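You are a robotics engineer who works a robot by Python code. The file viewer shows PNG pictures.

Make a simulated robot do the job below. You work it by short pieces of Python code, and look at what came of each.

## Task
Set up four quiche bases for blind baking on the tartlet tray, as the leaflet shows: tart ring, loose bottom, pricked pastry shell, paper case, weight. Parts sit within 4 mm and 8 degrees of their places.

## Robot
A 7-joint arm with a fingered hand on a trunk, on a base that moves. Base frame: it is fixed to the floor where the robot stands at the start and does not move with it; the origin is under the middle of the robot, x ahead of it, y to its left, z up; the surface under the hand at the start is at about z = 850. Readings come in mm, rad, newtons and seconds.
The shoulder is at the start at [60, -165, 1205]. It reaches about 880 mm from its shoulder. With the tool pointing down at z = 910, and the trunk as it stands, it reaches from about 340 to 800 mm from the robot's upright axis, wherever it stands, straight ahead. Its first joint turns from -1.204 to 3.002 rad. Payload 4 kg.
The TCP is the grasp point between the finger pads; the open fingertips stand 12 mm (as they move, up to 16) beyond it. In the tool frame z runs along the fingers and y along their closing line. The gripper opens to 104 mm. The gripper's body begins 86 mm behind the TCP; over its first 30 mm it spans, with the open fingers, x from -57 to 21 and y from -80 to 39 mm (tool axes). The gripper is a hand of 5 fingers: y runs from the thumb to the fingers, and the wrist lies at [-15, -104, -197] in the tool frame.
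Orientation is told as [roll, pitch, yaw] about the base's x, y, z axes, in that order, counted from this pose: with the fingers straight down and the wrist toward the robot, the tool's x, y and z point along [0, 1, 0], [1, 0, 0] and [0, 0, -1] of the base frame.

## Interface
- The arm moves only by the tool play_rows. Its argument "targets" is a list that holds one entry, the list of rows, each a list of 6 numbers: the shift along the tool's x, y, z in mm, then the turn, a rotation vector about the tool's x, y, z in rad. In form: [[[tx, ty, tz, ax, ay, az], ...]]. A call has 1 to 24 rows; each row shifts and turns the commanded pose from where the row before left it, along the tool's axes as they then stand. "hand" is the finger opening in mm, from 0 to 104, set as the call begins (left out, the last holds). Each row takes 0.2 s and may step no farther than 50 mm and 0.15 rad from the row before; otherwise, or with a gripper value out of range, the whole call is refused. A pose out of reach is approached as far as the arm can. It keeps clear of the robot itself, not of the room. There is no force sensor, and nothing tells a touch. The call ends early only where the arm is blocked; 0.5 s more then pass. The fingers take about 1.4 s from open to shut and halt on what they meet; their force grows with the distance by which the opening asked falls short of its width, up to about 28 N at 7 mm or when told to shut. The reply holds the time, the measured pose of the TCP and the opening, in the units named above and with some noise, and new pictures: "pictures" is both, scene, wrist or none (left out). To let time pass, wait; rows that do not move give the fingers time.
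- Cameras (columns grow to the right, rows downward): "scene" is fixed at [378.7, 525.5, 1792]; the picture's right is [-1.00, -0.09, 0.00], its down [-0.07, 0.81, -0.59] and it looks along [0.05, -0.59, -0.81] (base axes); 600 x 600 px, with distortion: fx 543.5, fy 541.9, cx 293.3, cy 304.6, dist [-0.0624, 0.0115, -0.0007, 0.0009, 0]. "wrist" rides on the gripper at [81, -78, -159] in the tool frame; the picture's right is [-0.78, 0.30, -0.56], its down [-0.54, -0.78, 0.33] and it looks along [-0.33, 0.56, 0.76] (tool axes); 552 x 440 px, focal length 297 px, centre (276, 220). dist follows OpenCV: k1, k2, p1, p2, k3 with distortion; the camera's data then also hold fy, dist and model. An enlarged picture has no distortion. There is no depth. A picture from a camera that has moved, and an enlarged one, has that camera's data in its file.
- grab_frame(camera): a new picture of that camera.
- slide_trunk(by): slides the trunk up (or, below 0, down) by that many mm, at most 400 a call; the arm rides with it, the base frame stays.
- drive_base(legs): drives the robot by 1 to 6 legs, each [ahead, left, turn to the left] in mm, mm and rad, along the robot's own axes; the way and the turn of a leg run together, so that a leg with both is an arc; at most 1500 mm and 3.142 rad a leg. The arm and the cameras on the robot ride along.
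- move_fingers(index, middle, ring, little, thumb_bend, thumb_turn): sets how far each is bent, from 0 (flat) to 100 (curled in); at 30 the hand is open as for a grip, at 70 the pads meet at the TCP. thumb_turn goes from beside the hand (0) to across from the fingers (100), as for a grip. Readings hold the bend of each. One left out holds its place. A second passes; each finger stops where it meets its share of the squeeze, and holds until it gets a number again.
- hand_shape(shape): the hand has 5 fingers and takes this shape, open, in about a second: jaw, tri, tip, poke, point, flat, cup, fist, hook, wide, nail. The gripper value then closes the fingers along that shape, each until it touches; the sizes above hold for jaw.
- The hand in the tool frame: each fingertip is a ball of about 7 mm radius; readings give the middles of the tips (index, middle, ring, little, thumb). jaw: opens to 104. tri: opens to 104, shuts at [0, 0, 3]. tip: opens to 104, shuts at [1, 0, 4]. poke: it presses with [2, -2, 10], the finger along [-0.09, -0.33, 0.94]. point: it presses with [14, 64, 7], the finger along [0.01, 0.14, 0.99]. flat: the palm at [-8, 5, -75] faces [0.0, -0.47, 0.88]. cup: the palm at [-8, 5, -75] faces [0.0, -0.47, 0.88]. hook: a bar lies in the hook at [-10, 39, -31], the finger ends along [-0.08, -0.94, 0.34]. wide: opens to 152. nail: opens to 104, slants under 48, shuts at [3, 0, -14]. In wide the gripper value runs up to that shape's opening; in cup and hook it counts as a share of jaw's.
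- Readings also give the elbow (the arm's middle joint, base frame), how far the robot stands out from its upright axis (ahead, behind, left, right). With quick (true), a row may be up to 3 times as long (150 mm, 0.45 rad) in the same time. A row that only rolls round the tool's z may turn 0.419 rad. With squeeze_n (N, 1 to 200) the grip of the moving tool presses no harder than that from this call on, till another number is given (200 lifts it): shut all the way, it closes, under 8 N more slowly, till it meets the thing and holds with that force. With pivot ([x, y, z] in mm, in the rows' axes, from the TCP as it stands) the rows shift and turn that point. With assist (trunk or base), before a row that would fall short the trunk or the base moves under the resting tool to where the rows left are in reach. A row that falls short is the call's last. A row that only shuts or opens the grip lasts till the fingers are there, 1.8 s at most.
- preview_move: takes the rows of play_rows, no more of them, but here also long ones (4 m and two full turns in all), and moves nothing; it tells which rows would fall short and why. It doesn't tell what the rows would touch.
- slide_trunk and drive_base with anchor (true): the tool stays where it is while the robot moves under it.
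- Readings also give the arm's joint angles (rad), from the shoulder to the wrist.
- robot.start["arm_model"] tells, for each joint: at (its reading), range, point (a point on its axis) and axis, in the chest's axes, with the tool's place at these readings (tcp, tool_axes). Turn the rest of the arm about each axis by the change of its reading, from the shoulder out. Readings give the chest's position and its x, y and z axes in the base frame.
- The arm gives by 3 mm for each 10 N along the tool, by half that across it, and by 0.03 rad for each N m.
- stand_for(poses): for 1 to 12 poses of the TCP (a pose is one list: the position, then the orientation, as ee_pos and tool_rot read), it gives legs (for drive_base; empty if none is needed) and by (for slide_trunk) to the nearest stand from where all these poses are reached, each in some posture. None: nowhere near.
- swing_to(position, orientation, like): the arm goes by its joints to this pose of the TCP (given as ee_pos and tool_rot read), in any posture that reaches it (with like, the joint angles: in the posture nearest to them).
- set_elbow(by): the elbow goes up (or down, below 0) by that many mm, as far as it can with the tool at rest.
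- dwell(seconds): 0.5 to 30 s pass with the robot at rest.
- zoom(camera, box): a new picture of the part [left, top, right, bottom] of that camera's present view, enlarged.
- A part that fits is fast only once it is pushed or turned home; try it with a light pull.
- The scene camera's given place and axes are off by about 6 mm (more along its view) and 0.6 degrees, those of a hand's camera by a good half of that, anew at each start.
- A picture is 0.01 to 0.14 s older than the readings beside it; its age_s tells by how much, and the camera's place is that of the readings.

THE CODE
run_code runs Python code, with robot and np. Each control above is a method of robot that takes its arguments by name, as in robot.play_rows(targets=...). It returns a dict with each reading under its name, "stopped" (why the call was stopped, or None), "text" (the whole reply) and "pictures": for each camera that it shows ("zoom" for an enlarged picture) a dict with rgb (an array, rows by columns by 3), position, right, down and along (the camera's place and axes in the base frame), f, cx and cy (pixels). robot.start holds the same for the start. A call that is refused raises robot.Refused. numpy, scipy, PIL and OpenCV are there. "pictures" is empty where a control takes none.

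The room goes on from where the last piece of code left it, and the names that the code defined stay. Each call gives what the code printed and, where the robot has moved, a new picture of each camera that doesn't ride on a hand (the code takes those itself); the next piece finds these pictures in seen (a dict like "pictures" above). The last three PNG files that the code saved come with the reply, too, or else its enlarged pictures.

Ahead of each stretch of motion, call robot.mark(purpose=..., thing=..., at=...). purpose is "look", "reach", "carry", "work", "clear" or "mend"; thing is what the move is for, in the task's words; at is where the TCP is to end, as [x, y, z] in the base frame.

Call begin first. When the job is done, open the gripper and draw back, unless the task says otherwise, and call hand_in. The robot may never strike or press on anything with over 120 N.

Request:
begin()

```text
The code runs in /workdir/runs/start0.
time_s: 0.0
ee_pos: [383.4, -345.6, 1140.1]
tool_rot: [0.002, -0.003, 0.0]
finger_gap: 103.6
shape: jaw
bend: [30.0, 30.0, 30.0, 30.0, 30.0, 97.0]
fingertips: [[6.0, 57.6, 2.4], [-11.2, 58.9, 4.4], [-28.7, 58.8, 0.6], [-42.6, 57.3, -18.4], [-0.5, -59.3, 2.4]]
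joint angles: [0.581, 2.175, -0.421, 2.255, 1.826, -0.846, 0.473]
elbow: [-26.6, -448.1, 1374.5]
trunk travel left (down, up): [-700.0, 210.0]
robot x, y, heading: [1.6, -0.8, -0.0]
stands out: [459.0, 240.0, 240.0, 532.0]
chest position: [-0.9, -4.1, 1204.4]
chest axes: [[1.0, 0.0, -0.0006], [0.0, 1.0, 0.0036], [0.0006, -0.0036, 1.0]]
at 0 s; pictures: scene
```

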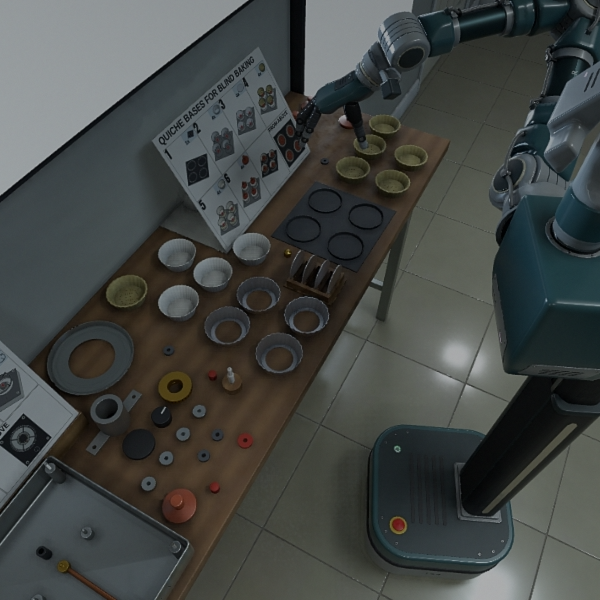

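```python
print(robot.start.keys())
print(robot.start['text'])
print(robot.start['arm_model'])
from PIL import Image
import cv2
def save(p,name,gain=1.0,gamma=1.0):
    a=p['rgb'].astype(float)/255
    a=np.clip(a*gain,0,1)**gamma
    Image.fromarray((a*255).astype(np.uint8)).save(name)
def Z(box,name,cam='scene',gain=1.3,gamma=0.8):
    r=robot.zoom(camera=cam,box=box)
    p=r['pictures']['zoom']
    save(p,name,gain,gamma)
    return p
z1=Z([140,40,320,260],'a.png')
z2=Z([150,100,250,200],'b.png')
z3=Z([220,40,320,140],'c.png')
print({k:(v if k!='rgb' else v.shape) for k,v in z1.items()})
```

```text
dict_keys(['stopped', 'text', 'time_s', 'ee_pos', 'tool_rot', 'finger_gap', 'shape', 'bend', 'fingertips', 'joint angles', 'elbow', 'trunk travel left (down, up)', 'robot x, y, heading', 'stands out', 'chest position', 'chest axes', 'pictures', 'arm_model'])
time_s: 0.0
ee_pos: [383.4, -345.6, 1140.1]
tool_rot: [0.002, -0.003, 0.0]
finger_gap: 103.6
shape: jaw
bend: [30.0, 30.0, 30.0, 30.0, 30.0, 97.0]
fingertips: [[6.0, 57.6, 2.4], [-11.2, 58.9, 4.4], [-28.7, 58.8, 0.6], [-42.6, 57.3, -18.4], [-0.5, -59.3, 2.4]]
joint angles: [0.581, 2.175, -0.421, 2.255, 1.826, -0.846, 0.473]
elbow: [-26.6, -448.1, 1374.5]
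trunk travel left (down, up): [-700.0, 210.0]
robot x, y, heading: [1.6, -0.8, -0.0]
stands out: [459.0, 240.0, 240.0, 532.0]
chest position: [-0.9, -4.1, 1204.4]
chest axes: [[1.0, 0.0, -0.0006], [0.0, 1.0, 0.0036], [0.0006, -0.0036, 1.0]]
{'at': [0.58172, 2.17381, -0.41993, 2.25497, 1.82474, -0.84736, 0.47316], 'range': [[-1.15192, 2.96706], [-0.40143, 2.56563], [-2.56563, 2.56563], [0.03491, 2.51327], [-2.86234, 2.86234], [-2.00713, 2.00713], [-3.00197, 3.00197]], 'point': [[59.3, -90.7, 0.3], [59.3, -160.7, 0.5], [27.5, -244.5, 49.1], [-27.8, -444.7, 167.0], [74.7, -425.5, 164.0], [277.4, -351.3, 136.0], [310.5, -351.6, 92.1]], 'axis': [[0.0, -1.0, 0.0036], [-0.8352, -0.002, -0.55], [-0.3119, -0.8219, 0.4766], [-0.0731, 0.5209, 0.8505], [0.9313, 0.3409, -0.1287], [0.3639, -0.8884, 0.28], [0.6024, -0.0049, -0.7982]], 'slides': [False, False, False, False, False, False, False], 'tcp': [381.9, -337.5, -61.2], 'tool_axes': [[-0.0001, 1.0, -0.0062], [1.0, 0.0001, 0.0007], [0.0007, -0.0062, -1.0]]}
{'position': array([ 378.7,  525.5, 1792. ]), 'right': array([-0.9957, -0.0925,  0.    ]), 'down': array([-0.0748,  0.8055, -0.5879]), 'along': array([ 0.0544, -0.5853, -0.809 ]), 'f': 1444.7, 'cx': 471.9, 'cy': 718.7, 'age_s': 0.068, 'rgb': (600, 600, 3)}
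at 0 s; pictures: a.png, b.png, c.png
```

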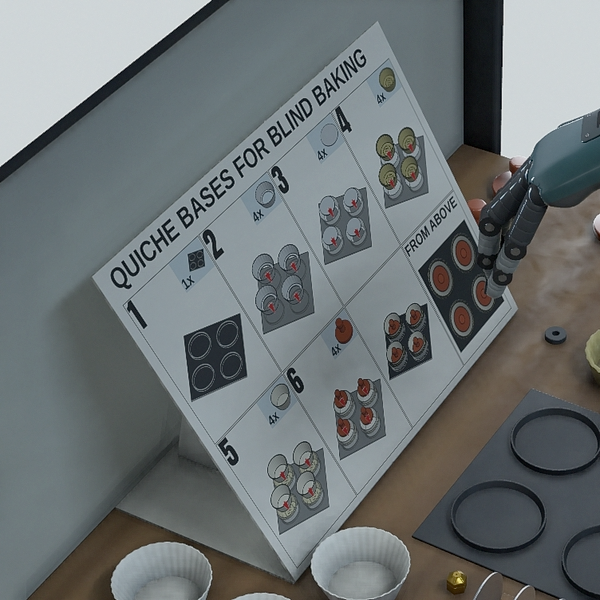

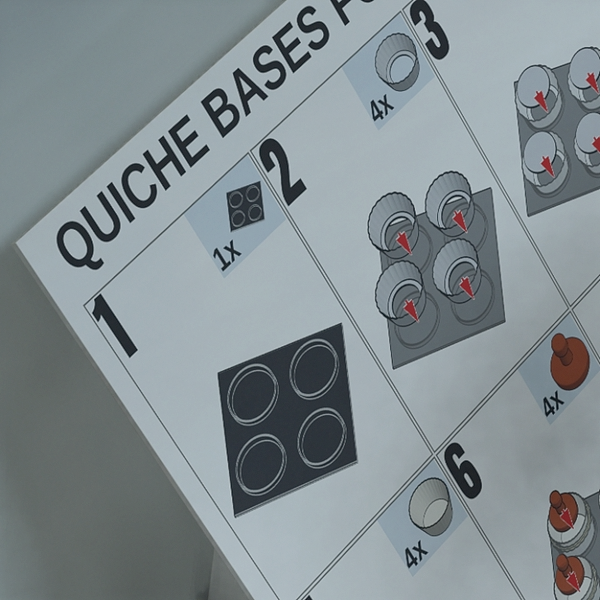

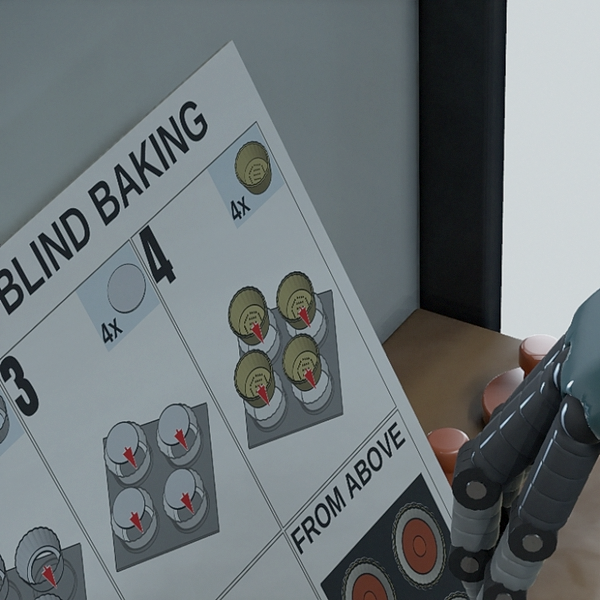

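```python
z4=Z([205,130,315,240],'a.png')
z5=Z([290,80,440,230],'b.png')
z6=Z([260,180,400,320],'c.png')
```

```text
at 0 s; pictures: a.png, b.png, c.png
```

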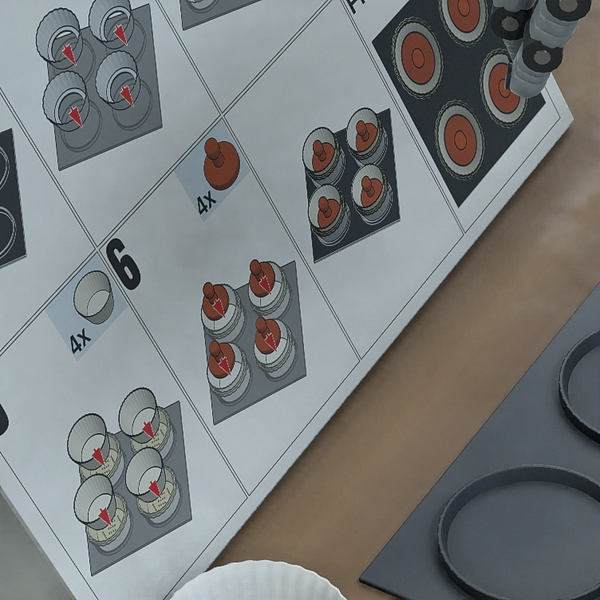

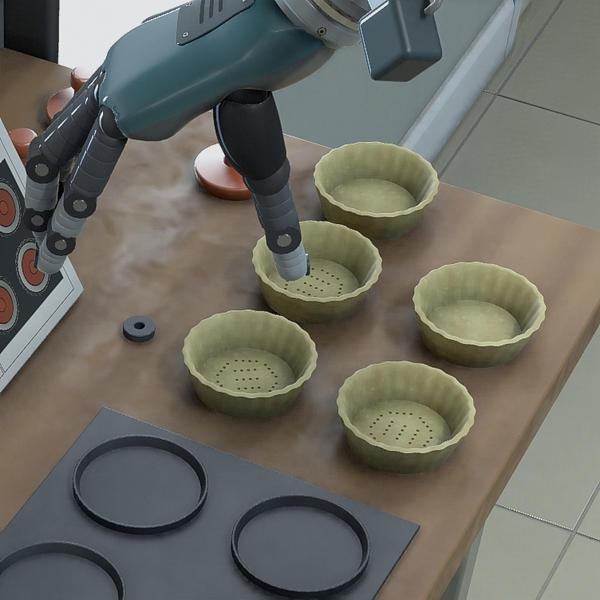

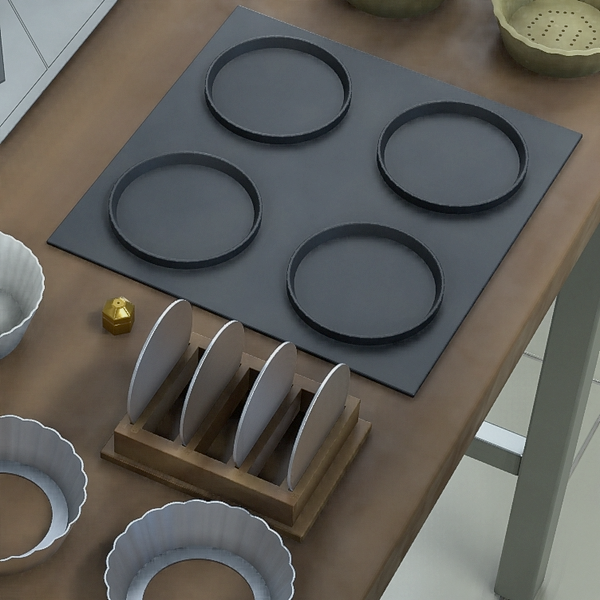

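```python
z7=Z([190,260,340,410],'a.png')
z8=Z([95,205,280,350],'b.png')
z9=Z([40,320,280,560],'c.png')
```

```text
at 0 s; pictures: a.png, b.png, c.png
```

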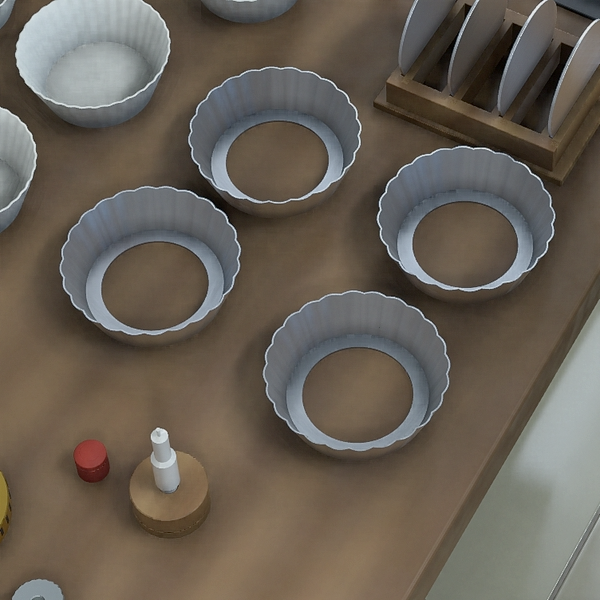

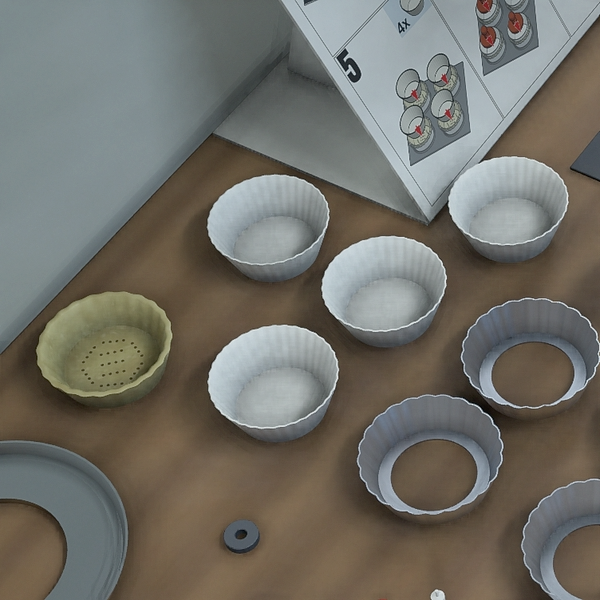

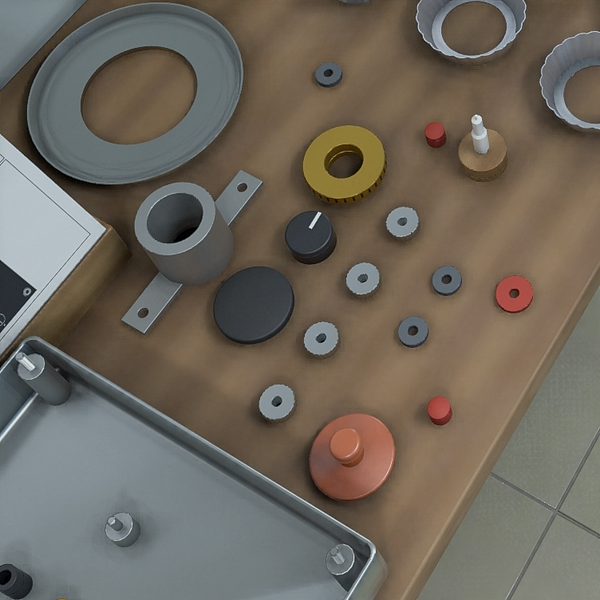

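```python
r=robot.grab_frame(camera='wrist')
w0=r['pictures']['wrist']
print({k:(v if k!='rgb' else v.shape) for k,v in w0.items()})
save(w0,'a.png',1.2,0.8)
s0=robot.start['pictures']['scene']
print({k:(v if k!='rgb' else v.shape) for k,v in s0.items()})
def ray(p,u,v):
    if 'dist' in p and p['dist'] is not None:
        K=np.array([[p['f'],0,p['cx']],[0,p.get('fy',p['f']),p['cy']],[0,0,1]])
        x,y=cv2.undistortPoints(np.array([[[u,v]]],float),K,np.array(p['dist'],float))[0,0]
    else:
        x=(u-p['cx'])/p['f'];y=(v-p['cy'])/p['f']
    d=np.array(p['along'])+x*np.array(p['right'])+y*np.array(p['down'])
    return np.array(p['position'],float),d/np.linalg.norm(d)
def bp(p,u,v,z):
    o,d=ray(p,u,v)
    return o+d*(z-o[2])/d[2]
def proj(p,X):
    X=np.atleast_2d(X)-np.array(p['position'])
    c=np.stack([X@p['right'],X@p['down'],X@p['along']],1)
    if 'dist' in p and p['dist'] is not None:
        K=np.array([[p['f'],0,p['cx']],[0,p.get('fy',p['f']),p['cy']],[0,0,1]])
        return cv2.projectPoints(c,np.zeros(3),np.zeros(3),K,np.array(p['dist'],float))[0][:,0]
    return np.stack([p['cx']+p['f']*c[:,0]/c[:,2],p['cy']+p['f']*c[:,1]/c[:,2]],1)
np.set_printoptions(precision=1,suppress=True,linewidth=150)
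for n,(u,v) in dict(t1=(240,7),t2=(583,135),t3=(413,396),t4=(47,242)).items(): print(n,bp(z6,u,v,852))
for n,(u,v) in dict(h1=(279,88),h2=(452,155),h3=(366,282),h4=(185,208)).items(): print(n,bp(z6,u,v,858))
for n,(u,v) in dict(r1=(276,135),r2=(466,218),r3=(151,260),r4=(357,372)).items(): print(n,bp(z7,u,v,880))
print('edge',bp(z7,600,290,850),bp(z7,420,590,850),bp(z6,600,215,850),bp(z9,415,600,850))
print('w',bp(z9,352,457,860))
z10=Z([280,80,380,180],'b.png')
```

```text
{'position': array([ 304.1, -264.3, 1299.2]), 'right': array([ 0.2965, -0.7764,  0.5561]), 'down': array([-0.7765, -0.535 , -0.3329]), 'along': array([ 0.5559, -0.3331, -0.7616]), 'f': 296.6, 'cx': 276.0, 'cy': 220.0, 'age_s': 0.029, 'rgb': (440, 552, 3)}
{'position': array([ 378.7,  525.5, 1792. ]), 'right': array([-0.9957, -0.0925,  0.    ]), 'down': array([-0.0748,  0.8055, -0.5879]), 'along': array([ 0.0544, -0.5853, -0.809 ]), 'f': 543.5, 'cx': 293.3, 'cy': 304.6, 'fy': 541.9, 'dist': array([-0.0624,  0.0115, -0.0007,  0.0009,  0.    ]), 'model': 'radial', 'age_s': 0.068, 'rgb': (600, 600, 3)}
t1 [ 420.  -550.6  852. ]
t2 [ 216.4 -460.   852. ]
t3 [ 308.9 -256.8  852. ]
t4 [ 513.3 -348.4  852. ]
h1 [ 392.5 -476.2  858. ]
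h2 [ 291.6 -430.8  858. ]
h3 [ 336.7 -329.5  858. ]
h4 [ 439.  -375.5  858. ]
r1 [ 515.1 -155.7  880. ]
r2 [ 410.6 -111.5  880. ]
r3 [568.  -70.7 880. ]
r4 [456.6 -14.7 880. ]
edge [338.6 -93.3 850. ] [416.5  84.  850. ] [ 207.7 -399.3  850. ] [535.4 371.2 850. ]
w [593.9 288.1 860. ]
at 0 s; pictures: a.png, b.png
```

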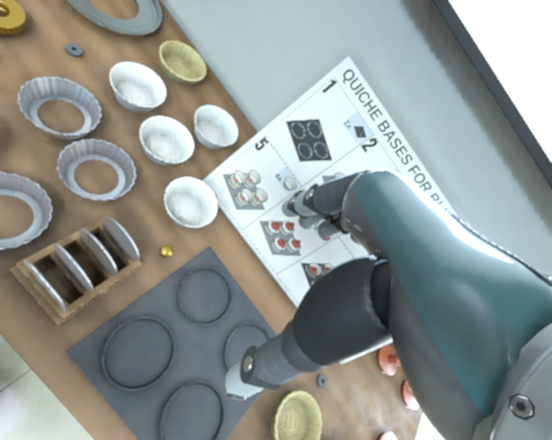

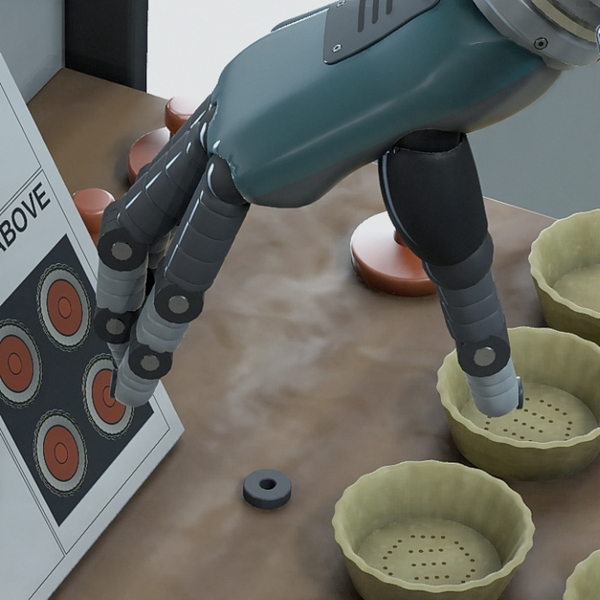

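```python
zs={}
zs['rack']=Z([268,225,368,325],'a.png')
zs['w_rack']=Z([0,200,150,350],'b.png',cam='wrist',gain=1.0,gamma=1.0)
zs['w_rings']=Z([0,60,150,210],'c.png',cam='wrist',gain=1.0,gamma=1.0)
for k in zs: print(k,{a:(v if a!='rgb' else v.shape) for a,v in zs[k].items()})
```

```text
rack {'position': array([ 378.7,  525.5, 1792. ]), 'right': array([-1. , -0.1,  0. ]), 'down': array([-0.1,  0.8, -0.6]), 'along': array([ 0.1, -0.6, -0.8]), 'f': 3244.2, 'cx': 152.3, 'cy': 477.3, 'age_s': 0.068, 'rgb': (600, 600, 3)}
w_rack {'position': array([ 304.1, -264.3, 1299.2]), 'right': array([ 0.3, -0.8,  0.6]), 'down': array([-0.8, -0.5, -0.3]), 'along': array([ 0.6, -0.3, -0.8]), 'f': 870.0, 'cx': 809.6, 'cy': 58.7, 'age_s': 0.029, 'rgb': (440, 552, 3)}
w_rings {'position': array([ 304.1, -264.3, 1299.2]), 'right': array([ 0.3, -0.8,  0.6]), 'down': array([-0.8, -0.5, -0.3]), 'along': array([ 0.6, -0.3, -0.8]), 'f': 870.0, 'cx': 809.6, 'cy': 469.3, 'age_s': 0.029, 'rgb': (440, 552, 3)}
at 0 s; pictures: a.png, b.png, c.png
```

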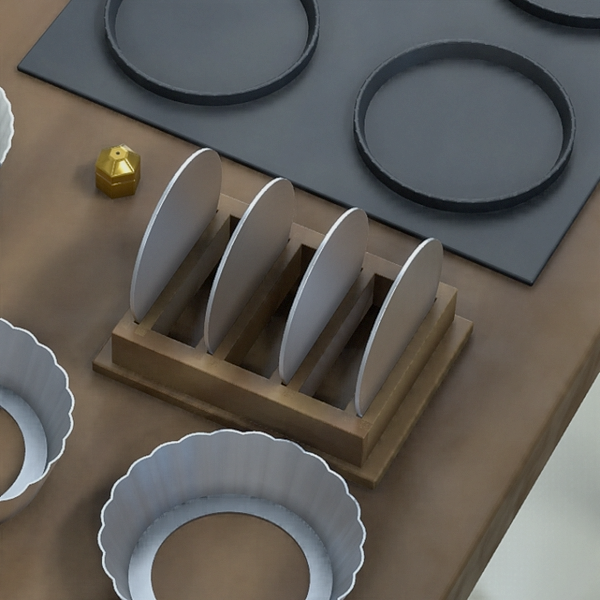

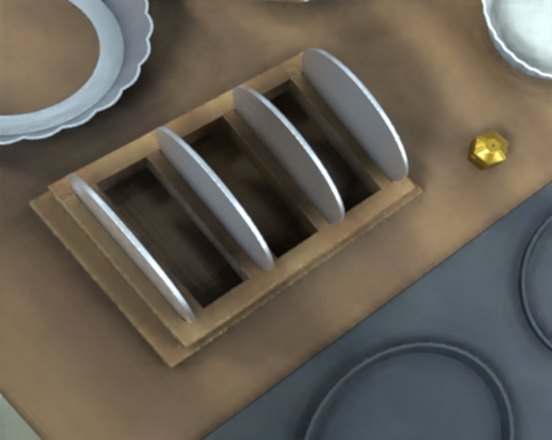

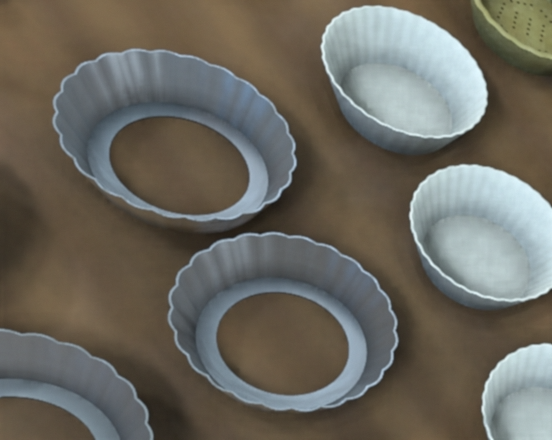

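```python
from scipy.optimize import least_squares
from scipy.spatial.transform import Rotation as Rot
from scipy.ndimage import map_coordinates, gaussian_filter
np.set_printoptions(precision=2,suppress=True,linewidth=160)
def tri(obs):
    A=np.zeros((3,3));b=np.zeros(3);rs=[]
    for p,u,v in obs:
        o,d=ray(p,u,v);M=np.eye(3)-np.outer(d,d);A+=M;b+=M@o;rs.append((o,M))
    X=np.linalg.solve(A,b)
    return X,[round(float(np.linalg.norm(M@(X-o))),1) for o,M in rs]
S=zs['rack'];W=zs['w_rack']
for n,a,b in [('base fr',(374,484),(29,203)),('base r',(473,322),(172,366)),('top fr',(365,432),(48,186)),('top r',(457,289),(187,346)),('noz',(118,153),(491,150))]:
    print(n,tri([(S,*a),(W,*b)]))
print('t4',tri([(S,18,68),(w0,210,247)]),'t3',tri([(S,531,281),(w0,68,351)]))
zs['w_tray']=Z([55,235,295,440],'a.png',cam='wrist',gain=1.2,gamma=0.9)
zs['w_cases']=Z([95,30,255,240],'b.png',cam='wrist',gain=1.0,gamma=1.2)
zs['w_thumb']=Z([200,150,400,420],'c.png',cam='wrist',gain=1.2,gamma=0.8)
```

```text
base fr (array([ 361.47, -168.3 ,  838.88]), [1.0, 1.0])
base r (array([ 328.22, -247.61,  838.1 ]), [1.1, 1.1])
top fr (array([ 366.48, -174.02,  862.17]), [0.8, 0.8])
top r (array([ 335.64, -248.42,  855.82]), [1.1, 1.1])
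noz (array([ 469.71, -311.81,  847.01]), [0.2, 0.2])
t4 (array([ 517.75, -370.89,  829.06]), [1.6, 1.6]) t3 (array([ 306.8 , -273.32,  833.78]), [0.9, 0.9])
at 0 s; pictures: a.png, b.png, c.png
```

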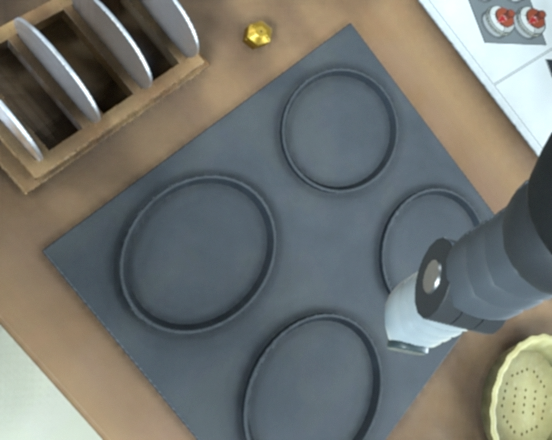

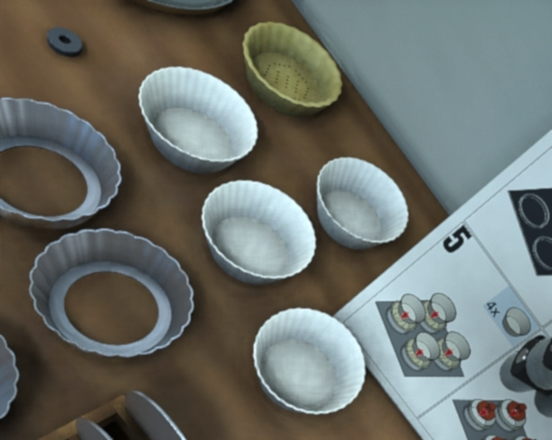

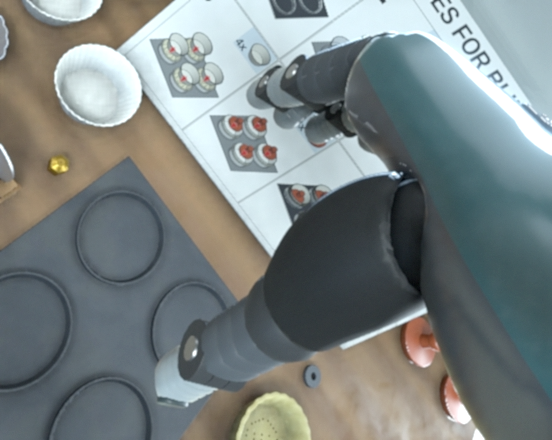

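```python
R0=np.array([[0,1,0],[1,0,0],[0,0,-1]],float).T
def Rof(rpy): return Rot.from_euler('xyz',rpy).as_matrix()@R0
def rpyof(R): return Rot.from_matrix(R@R0.T).as_euler('xyz')
def pose(r): return np.array(r['ee_pos'],float),Rof(r['tool_rot'])
from PIL import ImageDraw
def img(p,gain=1.3,gamma=0.8):
    a=np.clip(p['rgb'].astype(float)/255*gain,0,1)**gamma
    return Image.fromarray((a*255).astype(np.uint8))
def tips_overlay(p,r,name):
    im=img(p);d=ImageDraw.Draw(im)
    P,R=pose(r)
    T=P+np.array(r['fingertips'])@R.T
    for t in T:
        u,v=proj(p,t)[0];dep=(t-p['position'])@p['along'];rr=7*p['f']/dep
        d.ellipse([u-rr,v-rr,u+rr,v+rr],outline=(255,0,0));d.point([u,v],fill=(255,255,0))
        print(round(u,1),round(v,1))
    im.save(name)
st=robot.start
zs['hand']=Z([285,75,385,175],'a.png')
tips_overlay(zs['hand'],st,'a.png')
zs['w_t']=Z([205,335,295,410],'b.png',cam='wrist')
tips_overlay(zs['w_t'],st,'b.png')
zs['w_f']=Z([270,170,370,250],'c.png',cam='wrist')
tips_overlay(zs['w_f'],st,'c.png')
```

```text
108.5 392.6
108.8 364.9
113.6 322.7
122.6 248.1
467.5 401.9
501.1 -770.4
593.1 -700.7
707.0 -639.6
882.5 -619.7
207.9 209.3
102.0 185.3
188.3 250.7
295.1 307.9
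459.6 326.6
-172.8 1103.7
at 0 s; pictures: a.png, b.png, c.png
```

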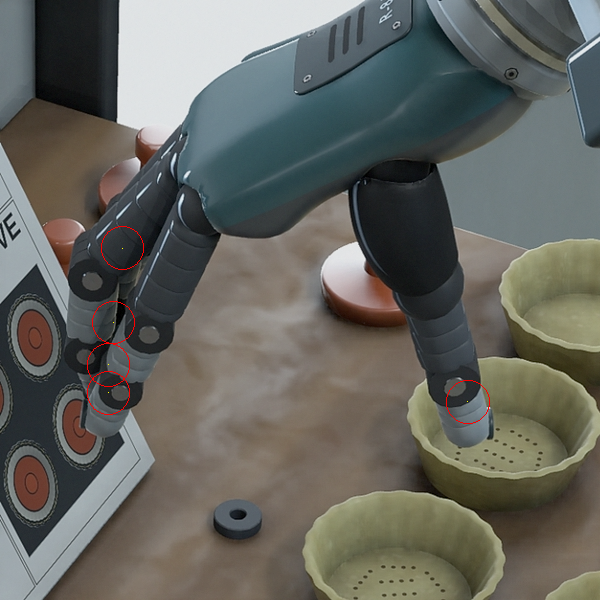

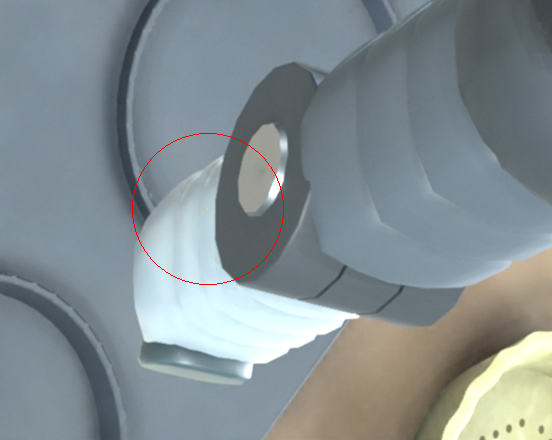

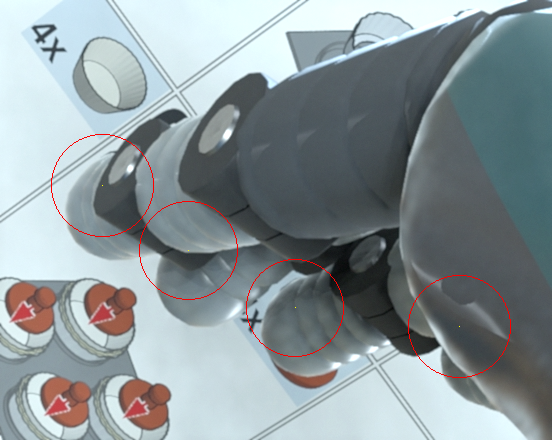

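```python
# store start views for calibration (pictures at rest cost nothing)
VIEWS=[]
def addview(p,cam,key,r=None):
    v=dict(p);v['cam']=cam;v['key']=key;v['r']=r;VIEWS.append(v);return v
def wshots(key,r=None,tiles=True):
    out=[]
    g=robot.grab_frame(camera='wrist')
    out.append(addview(g['pictures']['wrist'],'wrist',key,r))
    return out
V_w0=addview(w0,'wrist','w0',st)
sc={}
for n,box in dict(ringsA=[230,262,335,367],ringsB=[198,280,308,390],tray1=[270,178,370,278],tray2=[300,178,400,278],cases=[150,225,275,350],shellN=[95,245,195,345],shellsF=[330,105,435,210],wN=[130,460,230,560]).items():
    sc[n]=addview(robot.zoom(camera='scene',box=box)['pictures']['zoom'],'scene','s0')
robot.mark(purpose='reach',thing='tart ring',at=[457,-25,865])
r=robot.hand_shape(shape='tri')
print(r['text'])
Z([285,65,405,185],'a.png');
g=robot.grab_frame(camera='wrist');save(g['pictures']['wrist'],'b.png',1.2,0.8)
```

```text
time_s: 0.9
ee_pos: [382.9, -345.5, 1140.1]
tool_rot: [0.002, -0.001, 0.0]
finger_gap: 102.0
shape: tri
bend: [31.0, 30.0, 92.0, 92.0, 30.0, 97.0]
fingertips: [[9.2, 57.9, 3.1], [-9.5, 59.5, 4.2], [-24.3, -8.0, -50.8], [-36.9, -8.7, -55.4], [-0.5, -59.3, 2.4]]
joint angles: [0.585, 2.175, -0.421, 2.255, 1.826, -0.848, 0.473]
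elbow: [-26.7, -448.8, 1368.2]
trunk travel left (down, up): [-700.0, 210.0]
robot x, y, heading: [1.6, -0.8, -0.0]
stands out: [459.0, 240.0, 240.0, 532.0]
chest position: [-1.0, -4.1, 1204.4]
chest axes: [[1.0, 0.0, -0.0005], [0.0, 1.0, 0.0036], [0.0005, -0.0036, 1.0]]
at 1 s; pictures: scene, a.png, b.png
```

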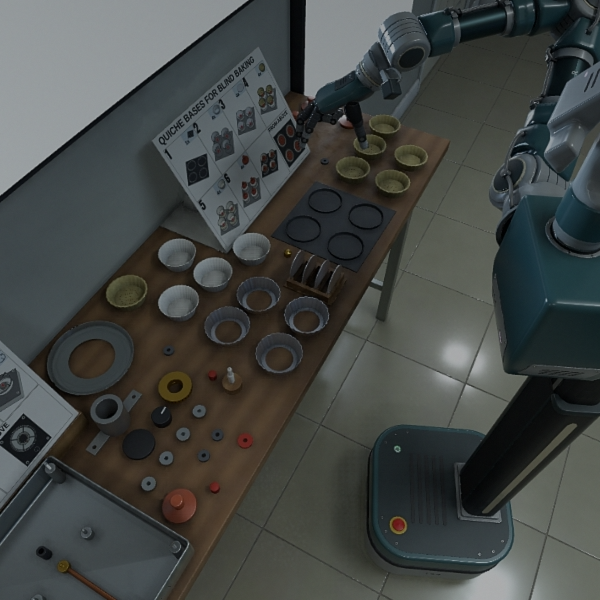

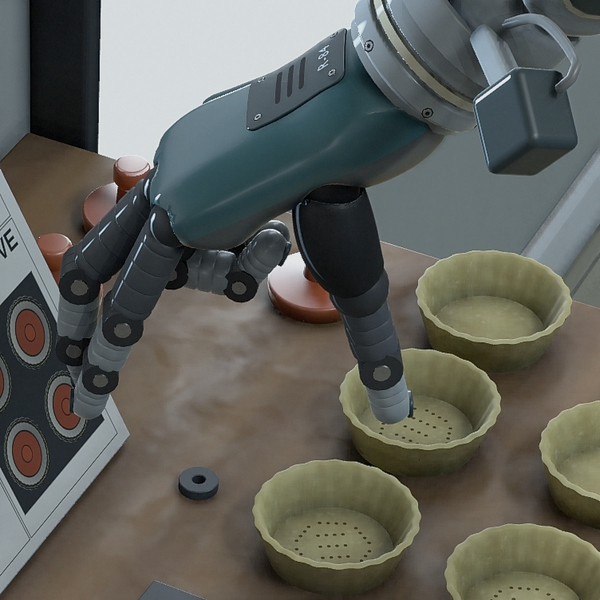

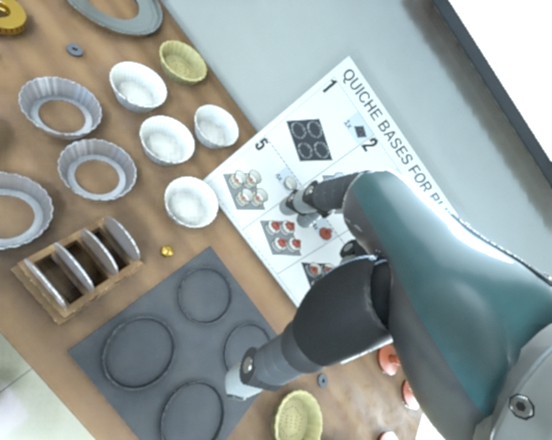

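```python
from scipy.spatial.transform import Slerp
CMD={'p':np.array([383.1,-345.6,1140.1]),'R':Rof([0.001,-0.001,0.0])}
def Ryaw(deg): return Rof([0,0,np.radians(deg)])
def rows_from(poses,p=None,R=None):
    p=CMD['p'].copy() if p is None else p; R=CMD['R'].copy() if R is None else R
    rows=[]
    for q,Q in poses:
        t=R.T@(q-p); w=Rot.from_matrix(R.T@Q).as_rotvec()
        rows.append([float(x) for x in np.r_[t,w]]); p,R=q,Q
    return rows
def path(wps,vmax=45,wmax=0.12,blend=25,v0=14,v1=8,acc=14):
    """wps: list of (pos,R); rounded corners; steps speed up and slow down"""
    P=[CMD['p']]+[np.array(w[0],float) for w in wps]; Rs=[CMD['R']]+[w[1] for w in wps]
    L=[max(np.linalg.norm(P[i+1]-P[i]),np.linalg.norm(Rot.from_matrix(Rs[i].T@Rs[i+1]).as_rotvec())*vmax/wmax,1e-3) for i in range(len(wps))]
    s=np.r_[0,np.cumsum(L)]; sl=Slerp(s,Rot.from_matrix(np.array(Rs))); P=np.array(P)
    lin=lambda x: np.array([np.interp(x,s,P[:,k]) for k in range(3)])
    def at(x):
        for i in range(1,len(s)-1):
            b=min(blend,L[i-1]/2,L[i]/2)
            if abs(x-s[i])<b:
                t=(x-s[i]+b)/(2*b)
                return (1-t)**2*lin(s[i]-b)+2*t*(1-t)*P[i]+t*t*lin(s[i]+b)
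        return lin(x)
    n=1
    while True:
        st_=np.array([min(vmax,v0+acc*i,v1+acc*(n-1-i)) for i in range(n)],float)
        if st_.sum()>=s[-1]: break
        n+=1
    xs=np.clip(np.cumsum(st_)*s[-1]/st_.sum(),0,s[-1])
    return [(at(x),sl([x]).as_matrix()[0]) for x in xs]
LAST={'r':st}
def play(poses,hand=None,pictures=None,**kw):
    r=None
    for i in range(0,len(poses),24):
        ch=poses[i:i+24]
        a=dict(targets=[rows_from(ch)],**kw)
        if hand is not None and i==0: a['hand']=hand
        if pictures and i+24>=len(poses): a['pictures']=pictures
        r=robot.play_rows(**a); LAST['r']=r
        CMD['p'],CMD['R']=ch[-1][0].copy(),ch[-1][1].copy()
        p,R=pose(r)
        e=p-CMD['p']; er=Rot.from_matrix(R@CMD['R'].T).as_rotvec()
        print('t',r['time_s'],'pos',p,'err',e,'rot err deg',np.degrees(er),'gap',r['finger_gap'],'stop',r['stopped'])
        if r['stopped']:
            print(r['text']); raise RuntimeError('stopped')
    return r
def go(wps,hand=None,pictures=None,kw={},**pk): return play(path(wps,**pk),hand=hand,pictures=pictures,**kw)
def prev(wps):
    r=robot.preview_move(targets=[rows_from([(np.array(p,float),R) for p,R in wps])]); print(r['text']); return r
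prev([([457,-25,950],Ryaw(15)),([457,-25,860],Ryaw(15)),([457,-25,950],Ryaw(15)),([392,-490,950],Ryaw(15)),([392,-490,860],Ryaw(15)),([290,-445,860],Ryaw(15)),([570,-80,860],Ryaw(15))]);
prev([([457,-25,950],Ryaw(-69)),([457,-25,860],Ryaw(-69)),([457,-25,950],Ryaw(-69)),([392,-490,950],Ryaw(-69)),([392,-490,860],Ryaw(-69)),([290,-445,860],Ryaw(-69)),([570,-80,860],Ryaw(-69))]);
print(bp(z8,105,343,870),bp(z10,398,255,848),bp(z10,168,160,848),bp(z10,92,205,880))
for n,(u,v) in dict(s1=(251,350),s2=(318,259),s3=(407,405),u1=(480,304),u2=(377,179)).items(): print(n,bp(z5,u,v,870))
for n,(u,v) in dict(c1=(508,199),c2=(384,283),c3=(268,220),c4=(273,375)).items(): print(n,bp(z8,u,v,872))
```

```text
every row is in reach
fingertips at the last pose, as now bent (base frame): [[623.0, -55.0, 858.0], [629.0, -72.0, 857.0], [568.0, -105.0, 912.0], [570.0, -117.0, 916.0], [512.0, -94.0, 859.0]]
every row is in reach
fingertips at the last pose, as now bent (base frame): [[599.0, -130.0, 858.0], [582.0, -137.0, 857.0], [543.0, -80.0, 912.0], [532.0, -84.0, 916.0], [548.0, -24.0, 859.0]]
[ 801.01 -145.16  870.  ] [ 349.64 -817.38  848.  ] [ 467.04 -884.85  848.  ] [ 497.37 -797.53  880.  ]
s1 [ 327.48 -595.83  870.  ]
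s2 [ 284.43 -694.81  870.  ]
s3 [ 226.01 -551.29  870.  ]
u1 [ 175.67 -657.02  870.  ]
u2 [ 243.58 -788.56  870.  ]
c1 [ 550.84 -295.97  872.  ]
c2 [ 624.53 -211.84  872.  ]
c3 [ 715.87 -260.77  872.  ]
c4 [ 683.07 -128.01  872.  ]
at 1 s; pictures: scene
```

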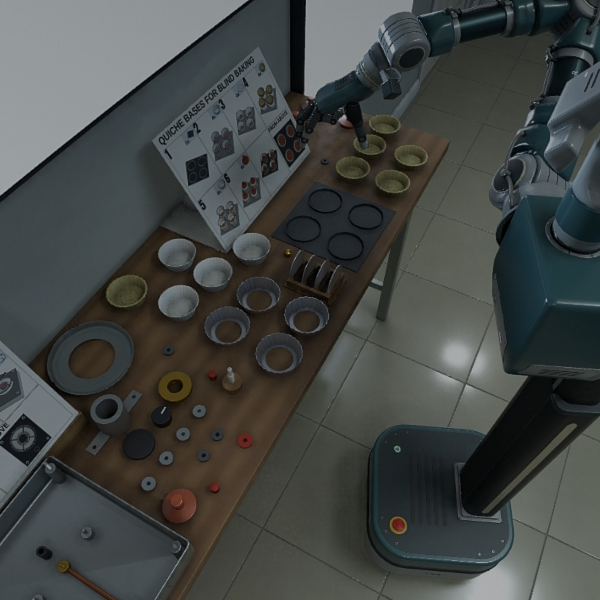

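```python
robot.mark(purpose='reach',thing='tart ring',at=[457,-22,860])
r=go([([457,-22,945],Ryaw(15))])
print(r['text'])
def snap(key,r=None,name='a.png',gain=1.15,gamma=0.9):
    g=robot.grab_frame(camera='wrist')
    v=addview(g['pictures']['wrist'],'wrist',key,r or LAST['r'])
    if name: 
        im=img(v,gain,gamma).resize((1104,880),Image.LANCZOS); im.save(name)
    return v
V_w1=snap('w1')
s=proj(s0,np.array(r['ee_pos']))[0]; print(s)
zs['hand1']=Z([int(s[0]-55),int(s[1]-60),int(s[0]+55),int(s[1]+50)],'b.png'); tips_overlay(zs['hand1'],r,'b.png'); r_h1=r
sc['far']=addview(Z([285,75,385,175],'c.png'),'scene','s0')
```

```text
t 5.2 pos [456.8 -20.3 945.6] err [-0.2  1.7  0.6] rot err deg [ 0.04  0.31 -0.05] gap 102.0 stop None
time_s: 5.2
ee_pos: [456.8, -20.3, 945.6]
tool_rot: [0.002, 0.005, 0.261]
finger_gap: 102.0
shape: tri
bend: [31.0, 30.0, 95.0, 96.0, 30.0, 97.0]
fingertips: [[9.2, 57.9, 3.1], [-9.5, 59.5, 4.2], [-25.2, -6.9, -54.9], [-35.6, -8.3, -62.7], [0.1, -59.9, 1.9]]
joint angles: [0.911, 0.639, -1.068, 2.248, 0.613, -1.621, 1.019]
elbow: [291.0, -352.7, 1041.3]
joints allow a turn about the tool's z of: [1.745, -4.014]
trunk travel left (down, up): [-700.0, 210.0]
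robot x, y, heading: [1.6, -0.8, -0.0]
stands out: [535.0, 240.0, 240.0, 431.0]
chest position: [3.5, -2.5, 1204.5]
chest axes: [[1.0, 0.0, -0.0022], [0.0, 1.0, 0.0021], [0.0022, -0.0021, 1.0]]
[278.61 332.59]
139.1 381.7
128.2 338.5
308.0 173.8
306.8 134.4
475.5 308.2
at 5 s; pictures: scene, a.png, b.png, c.png
```

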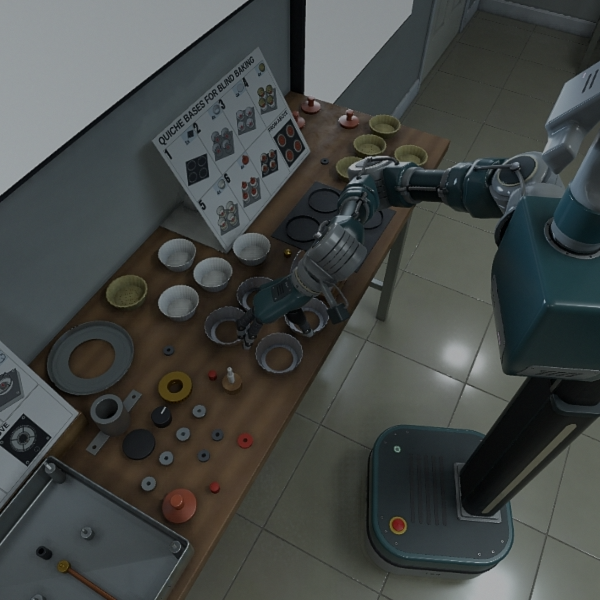

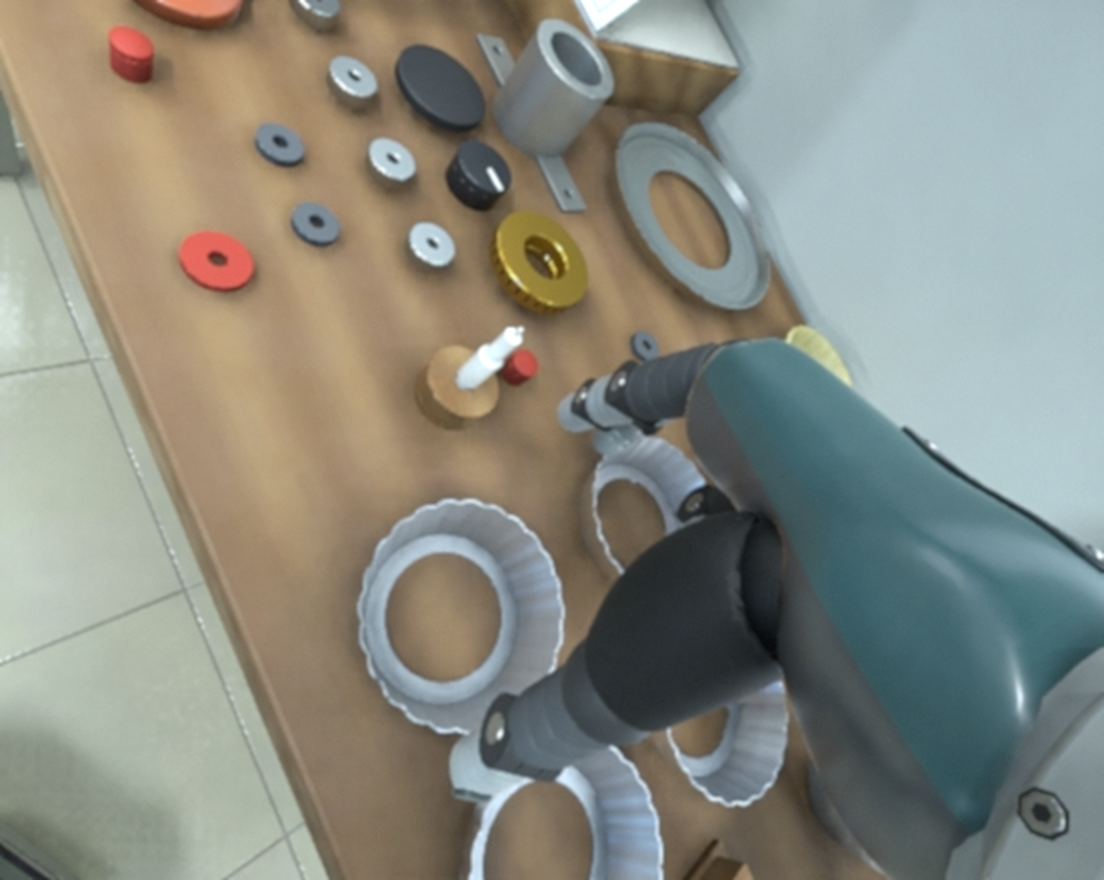

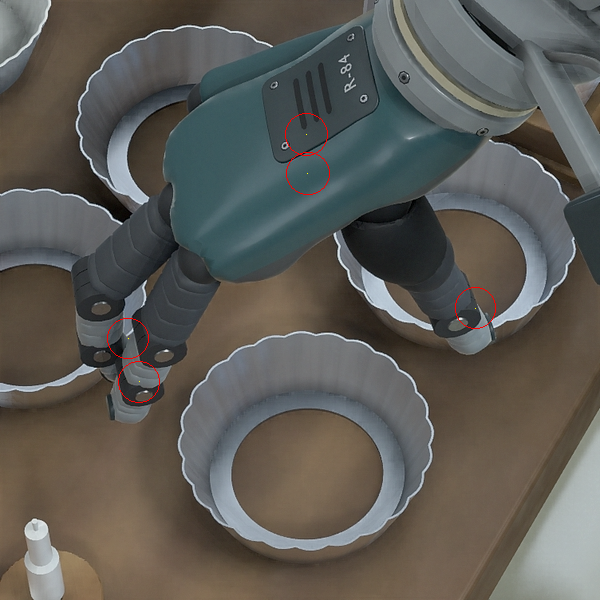

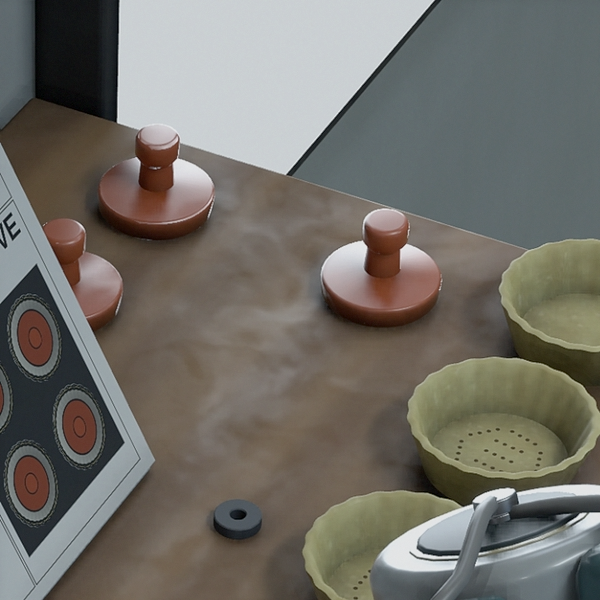

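```python
def WZ(box,key,name=None,gain=1.1,gamma=0.9):
    p=robot.zoom(camera='wrist',box=box)['pictures']['zoom']
    v=addview(p,'wrist',key,LAST['r'])
    if name: save(p,name,gain,gamma)
    return v
w1a=WZ([150,240,330,383],'w1','a.png')
w1b=WZ([70,10,340,225],'w1','b.png')
sc['bits']=addview(Z([130,335,270,475],'c.png'),'scene','s0')
w1c=WZ([220,297,400,440],'w1')
w1t=WZ([205,335,295,410],'w1')
```

```text
at 5 s; pictures: a.png, b.png, c.png
```

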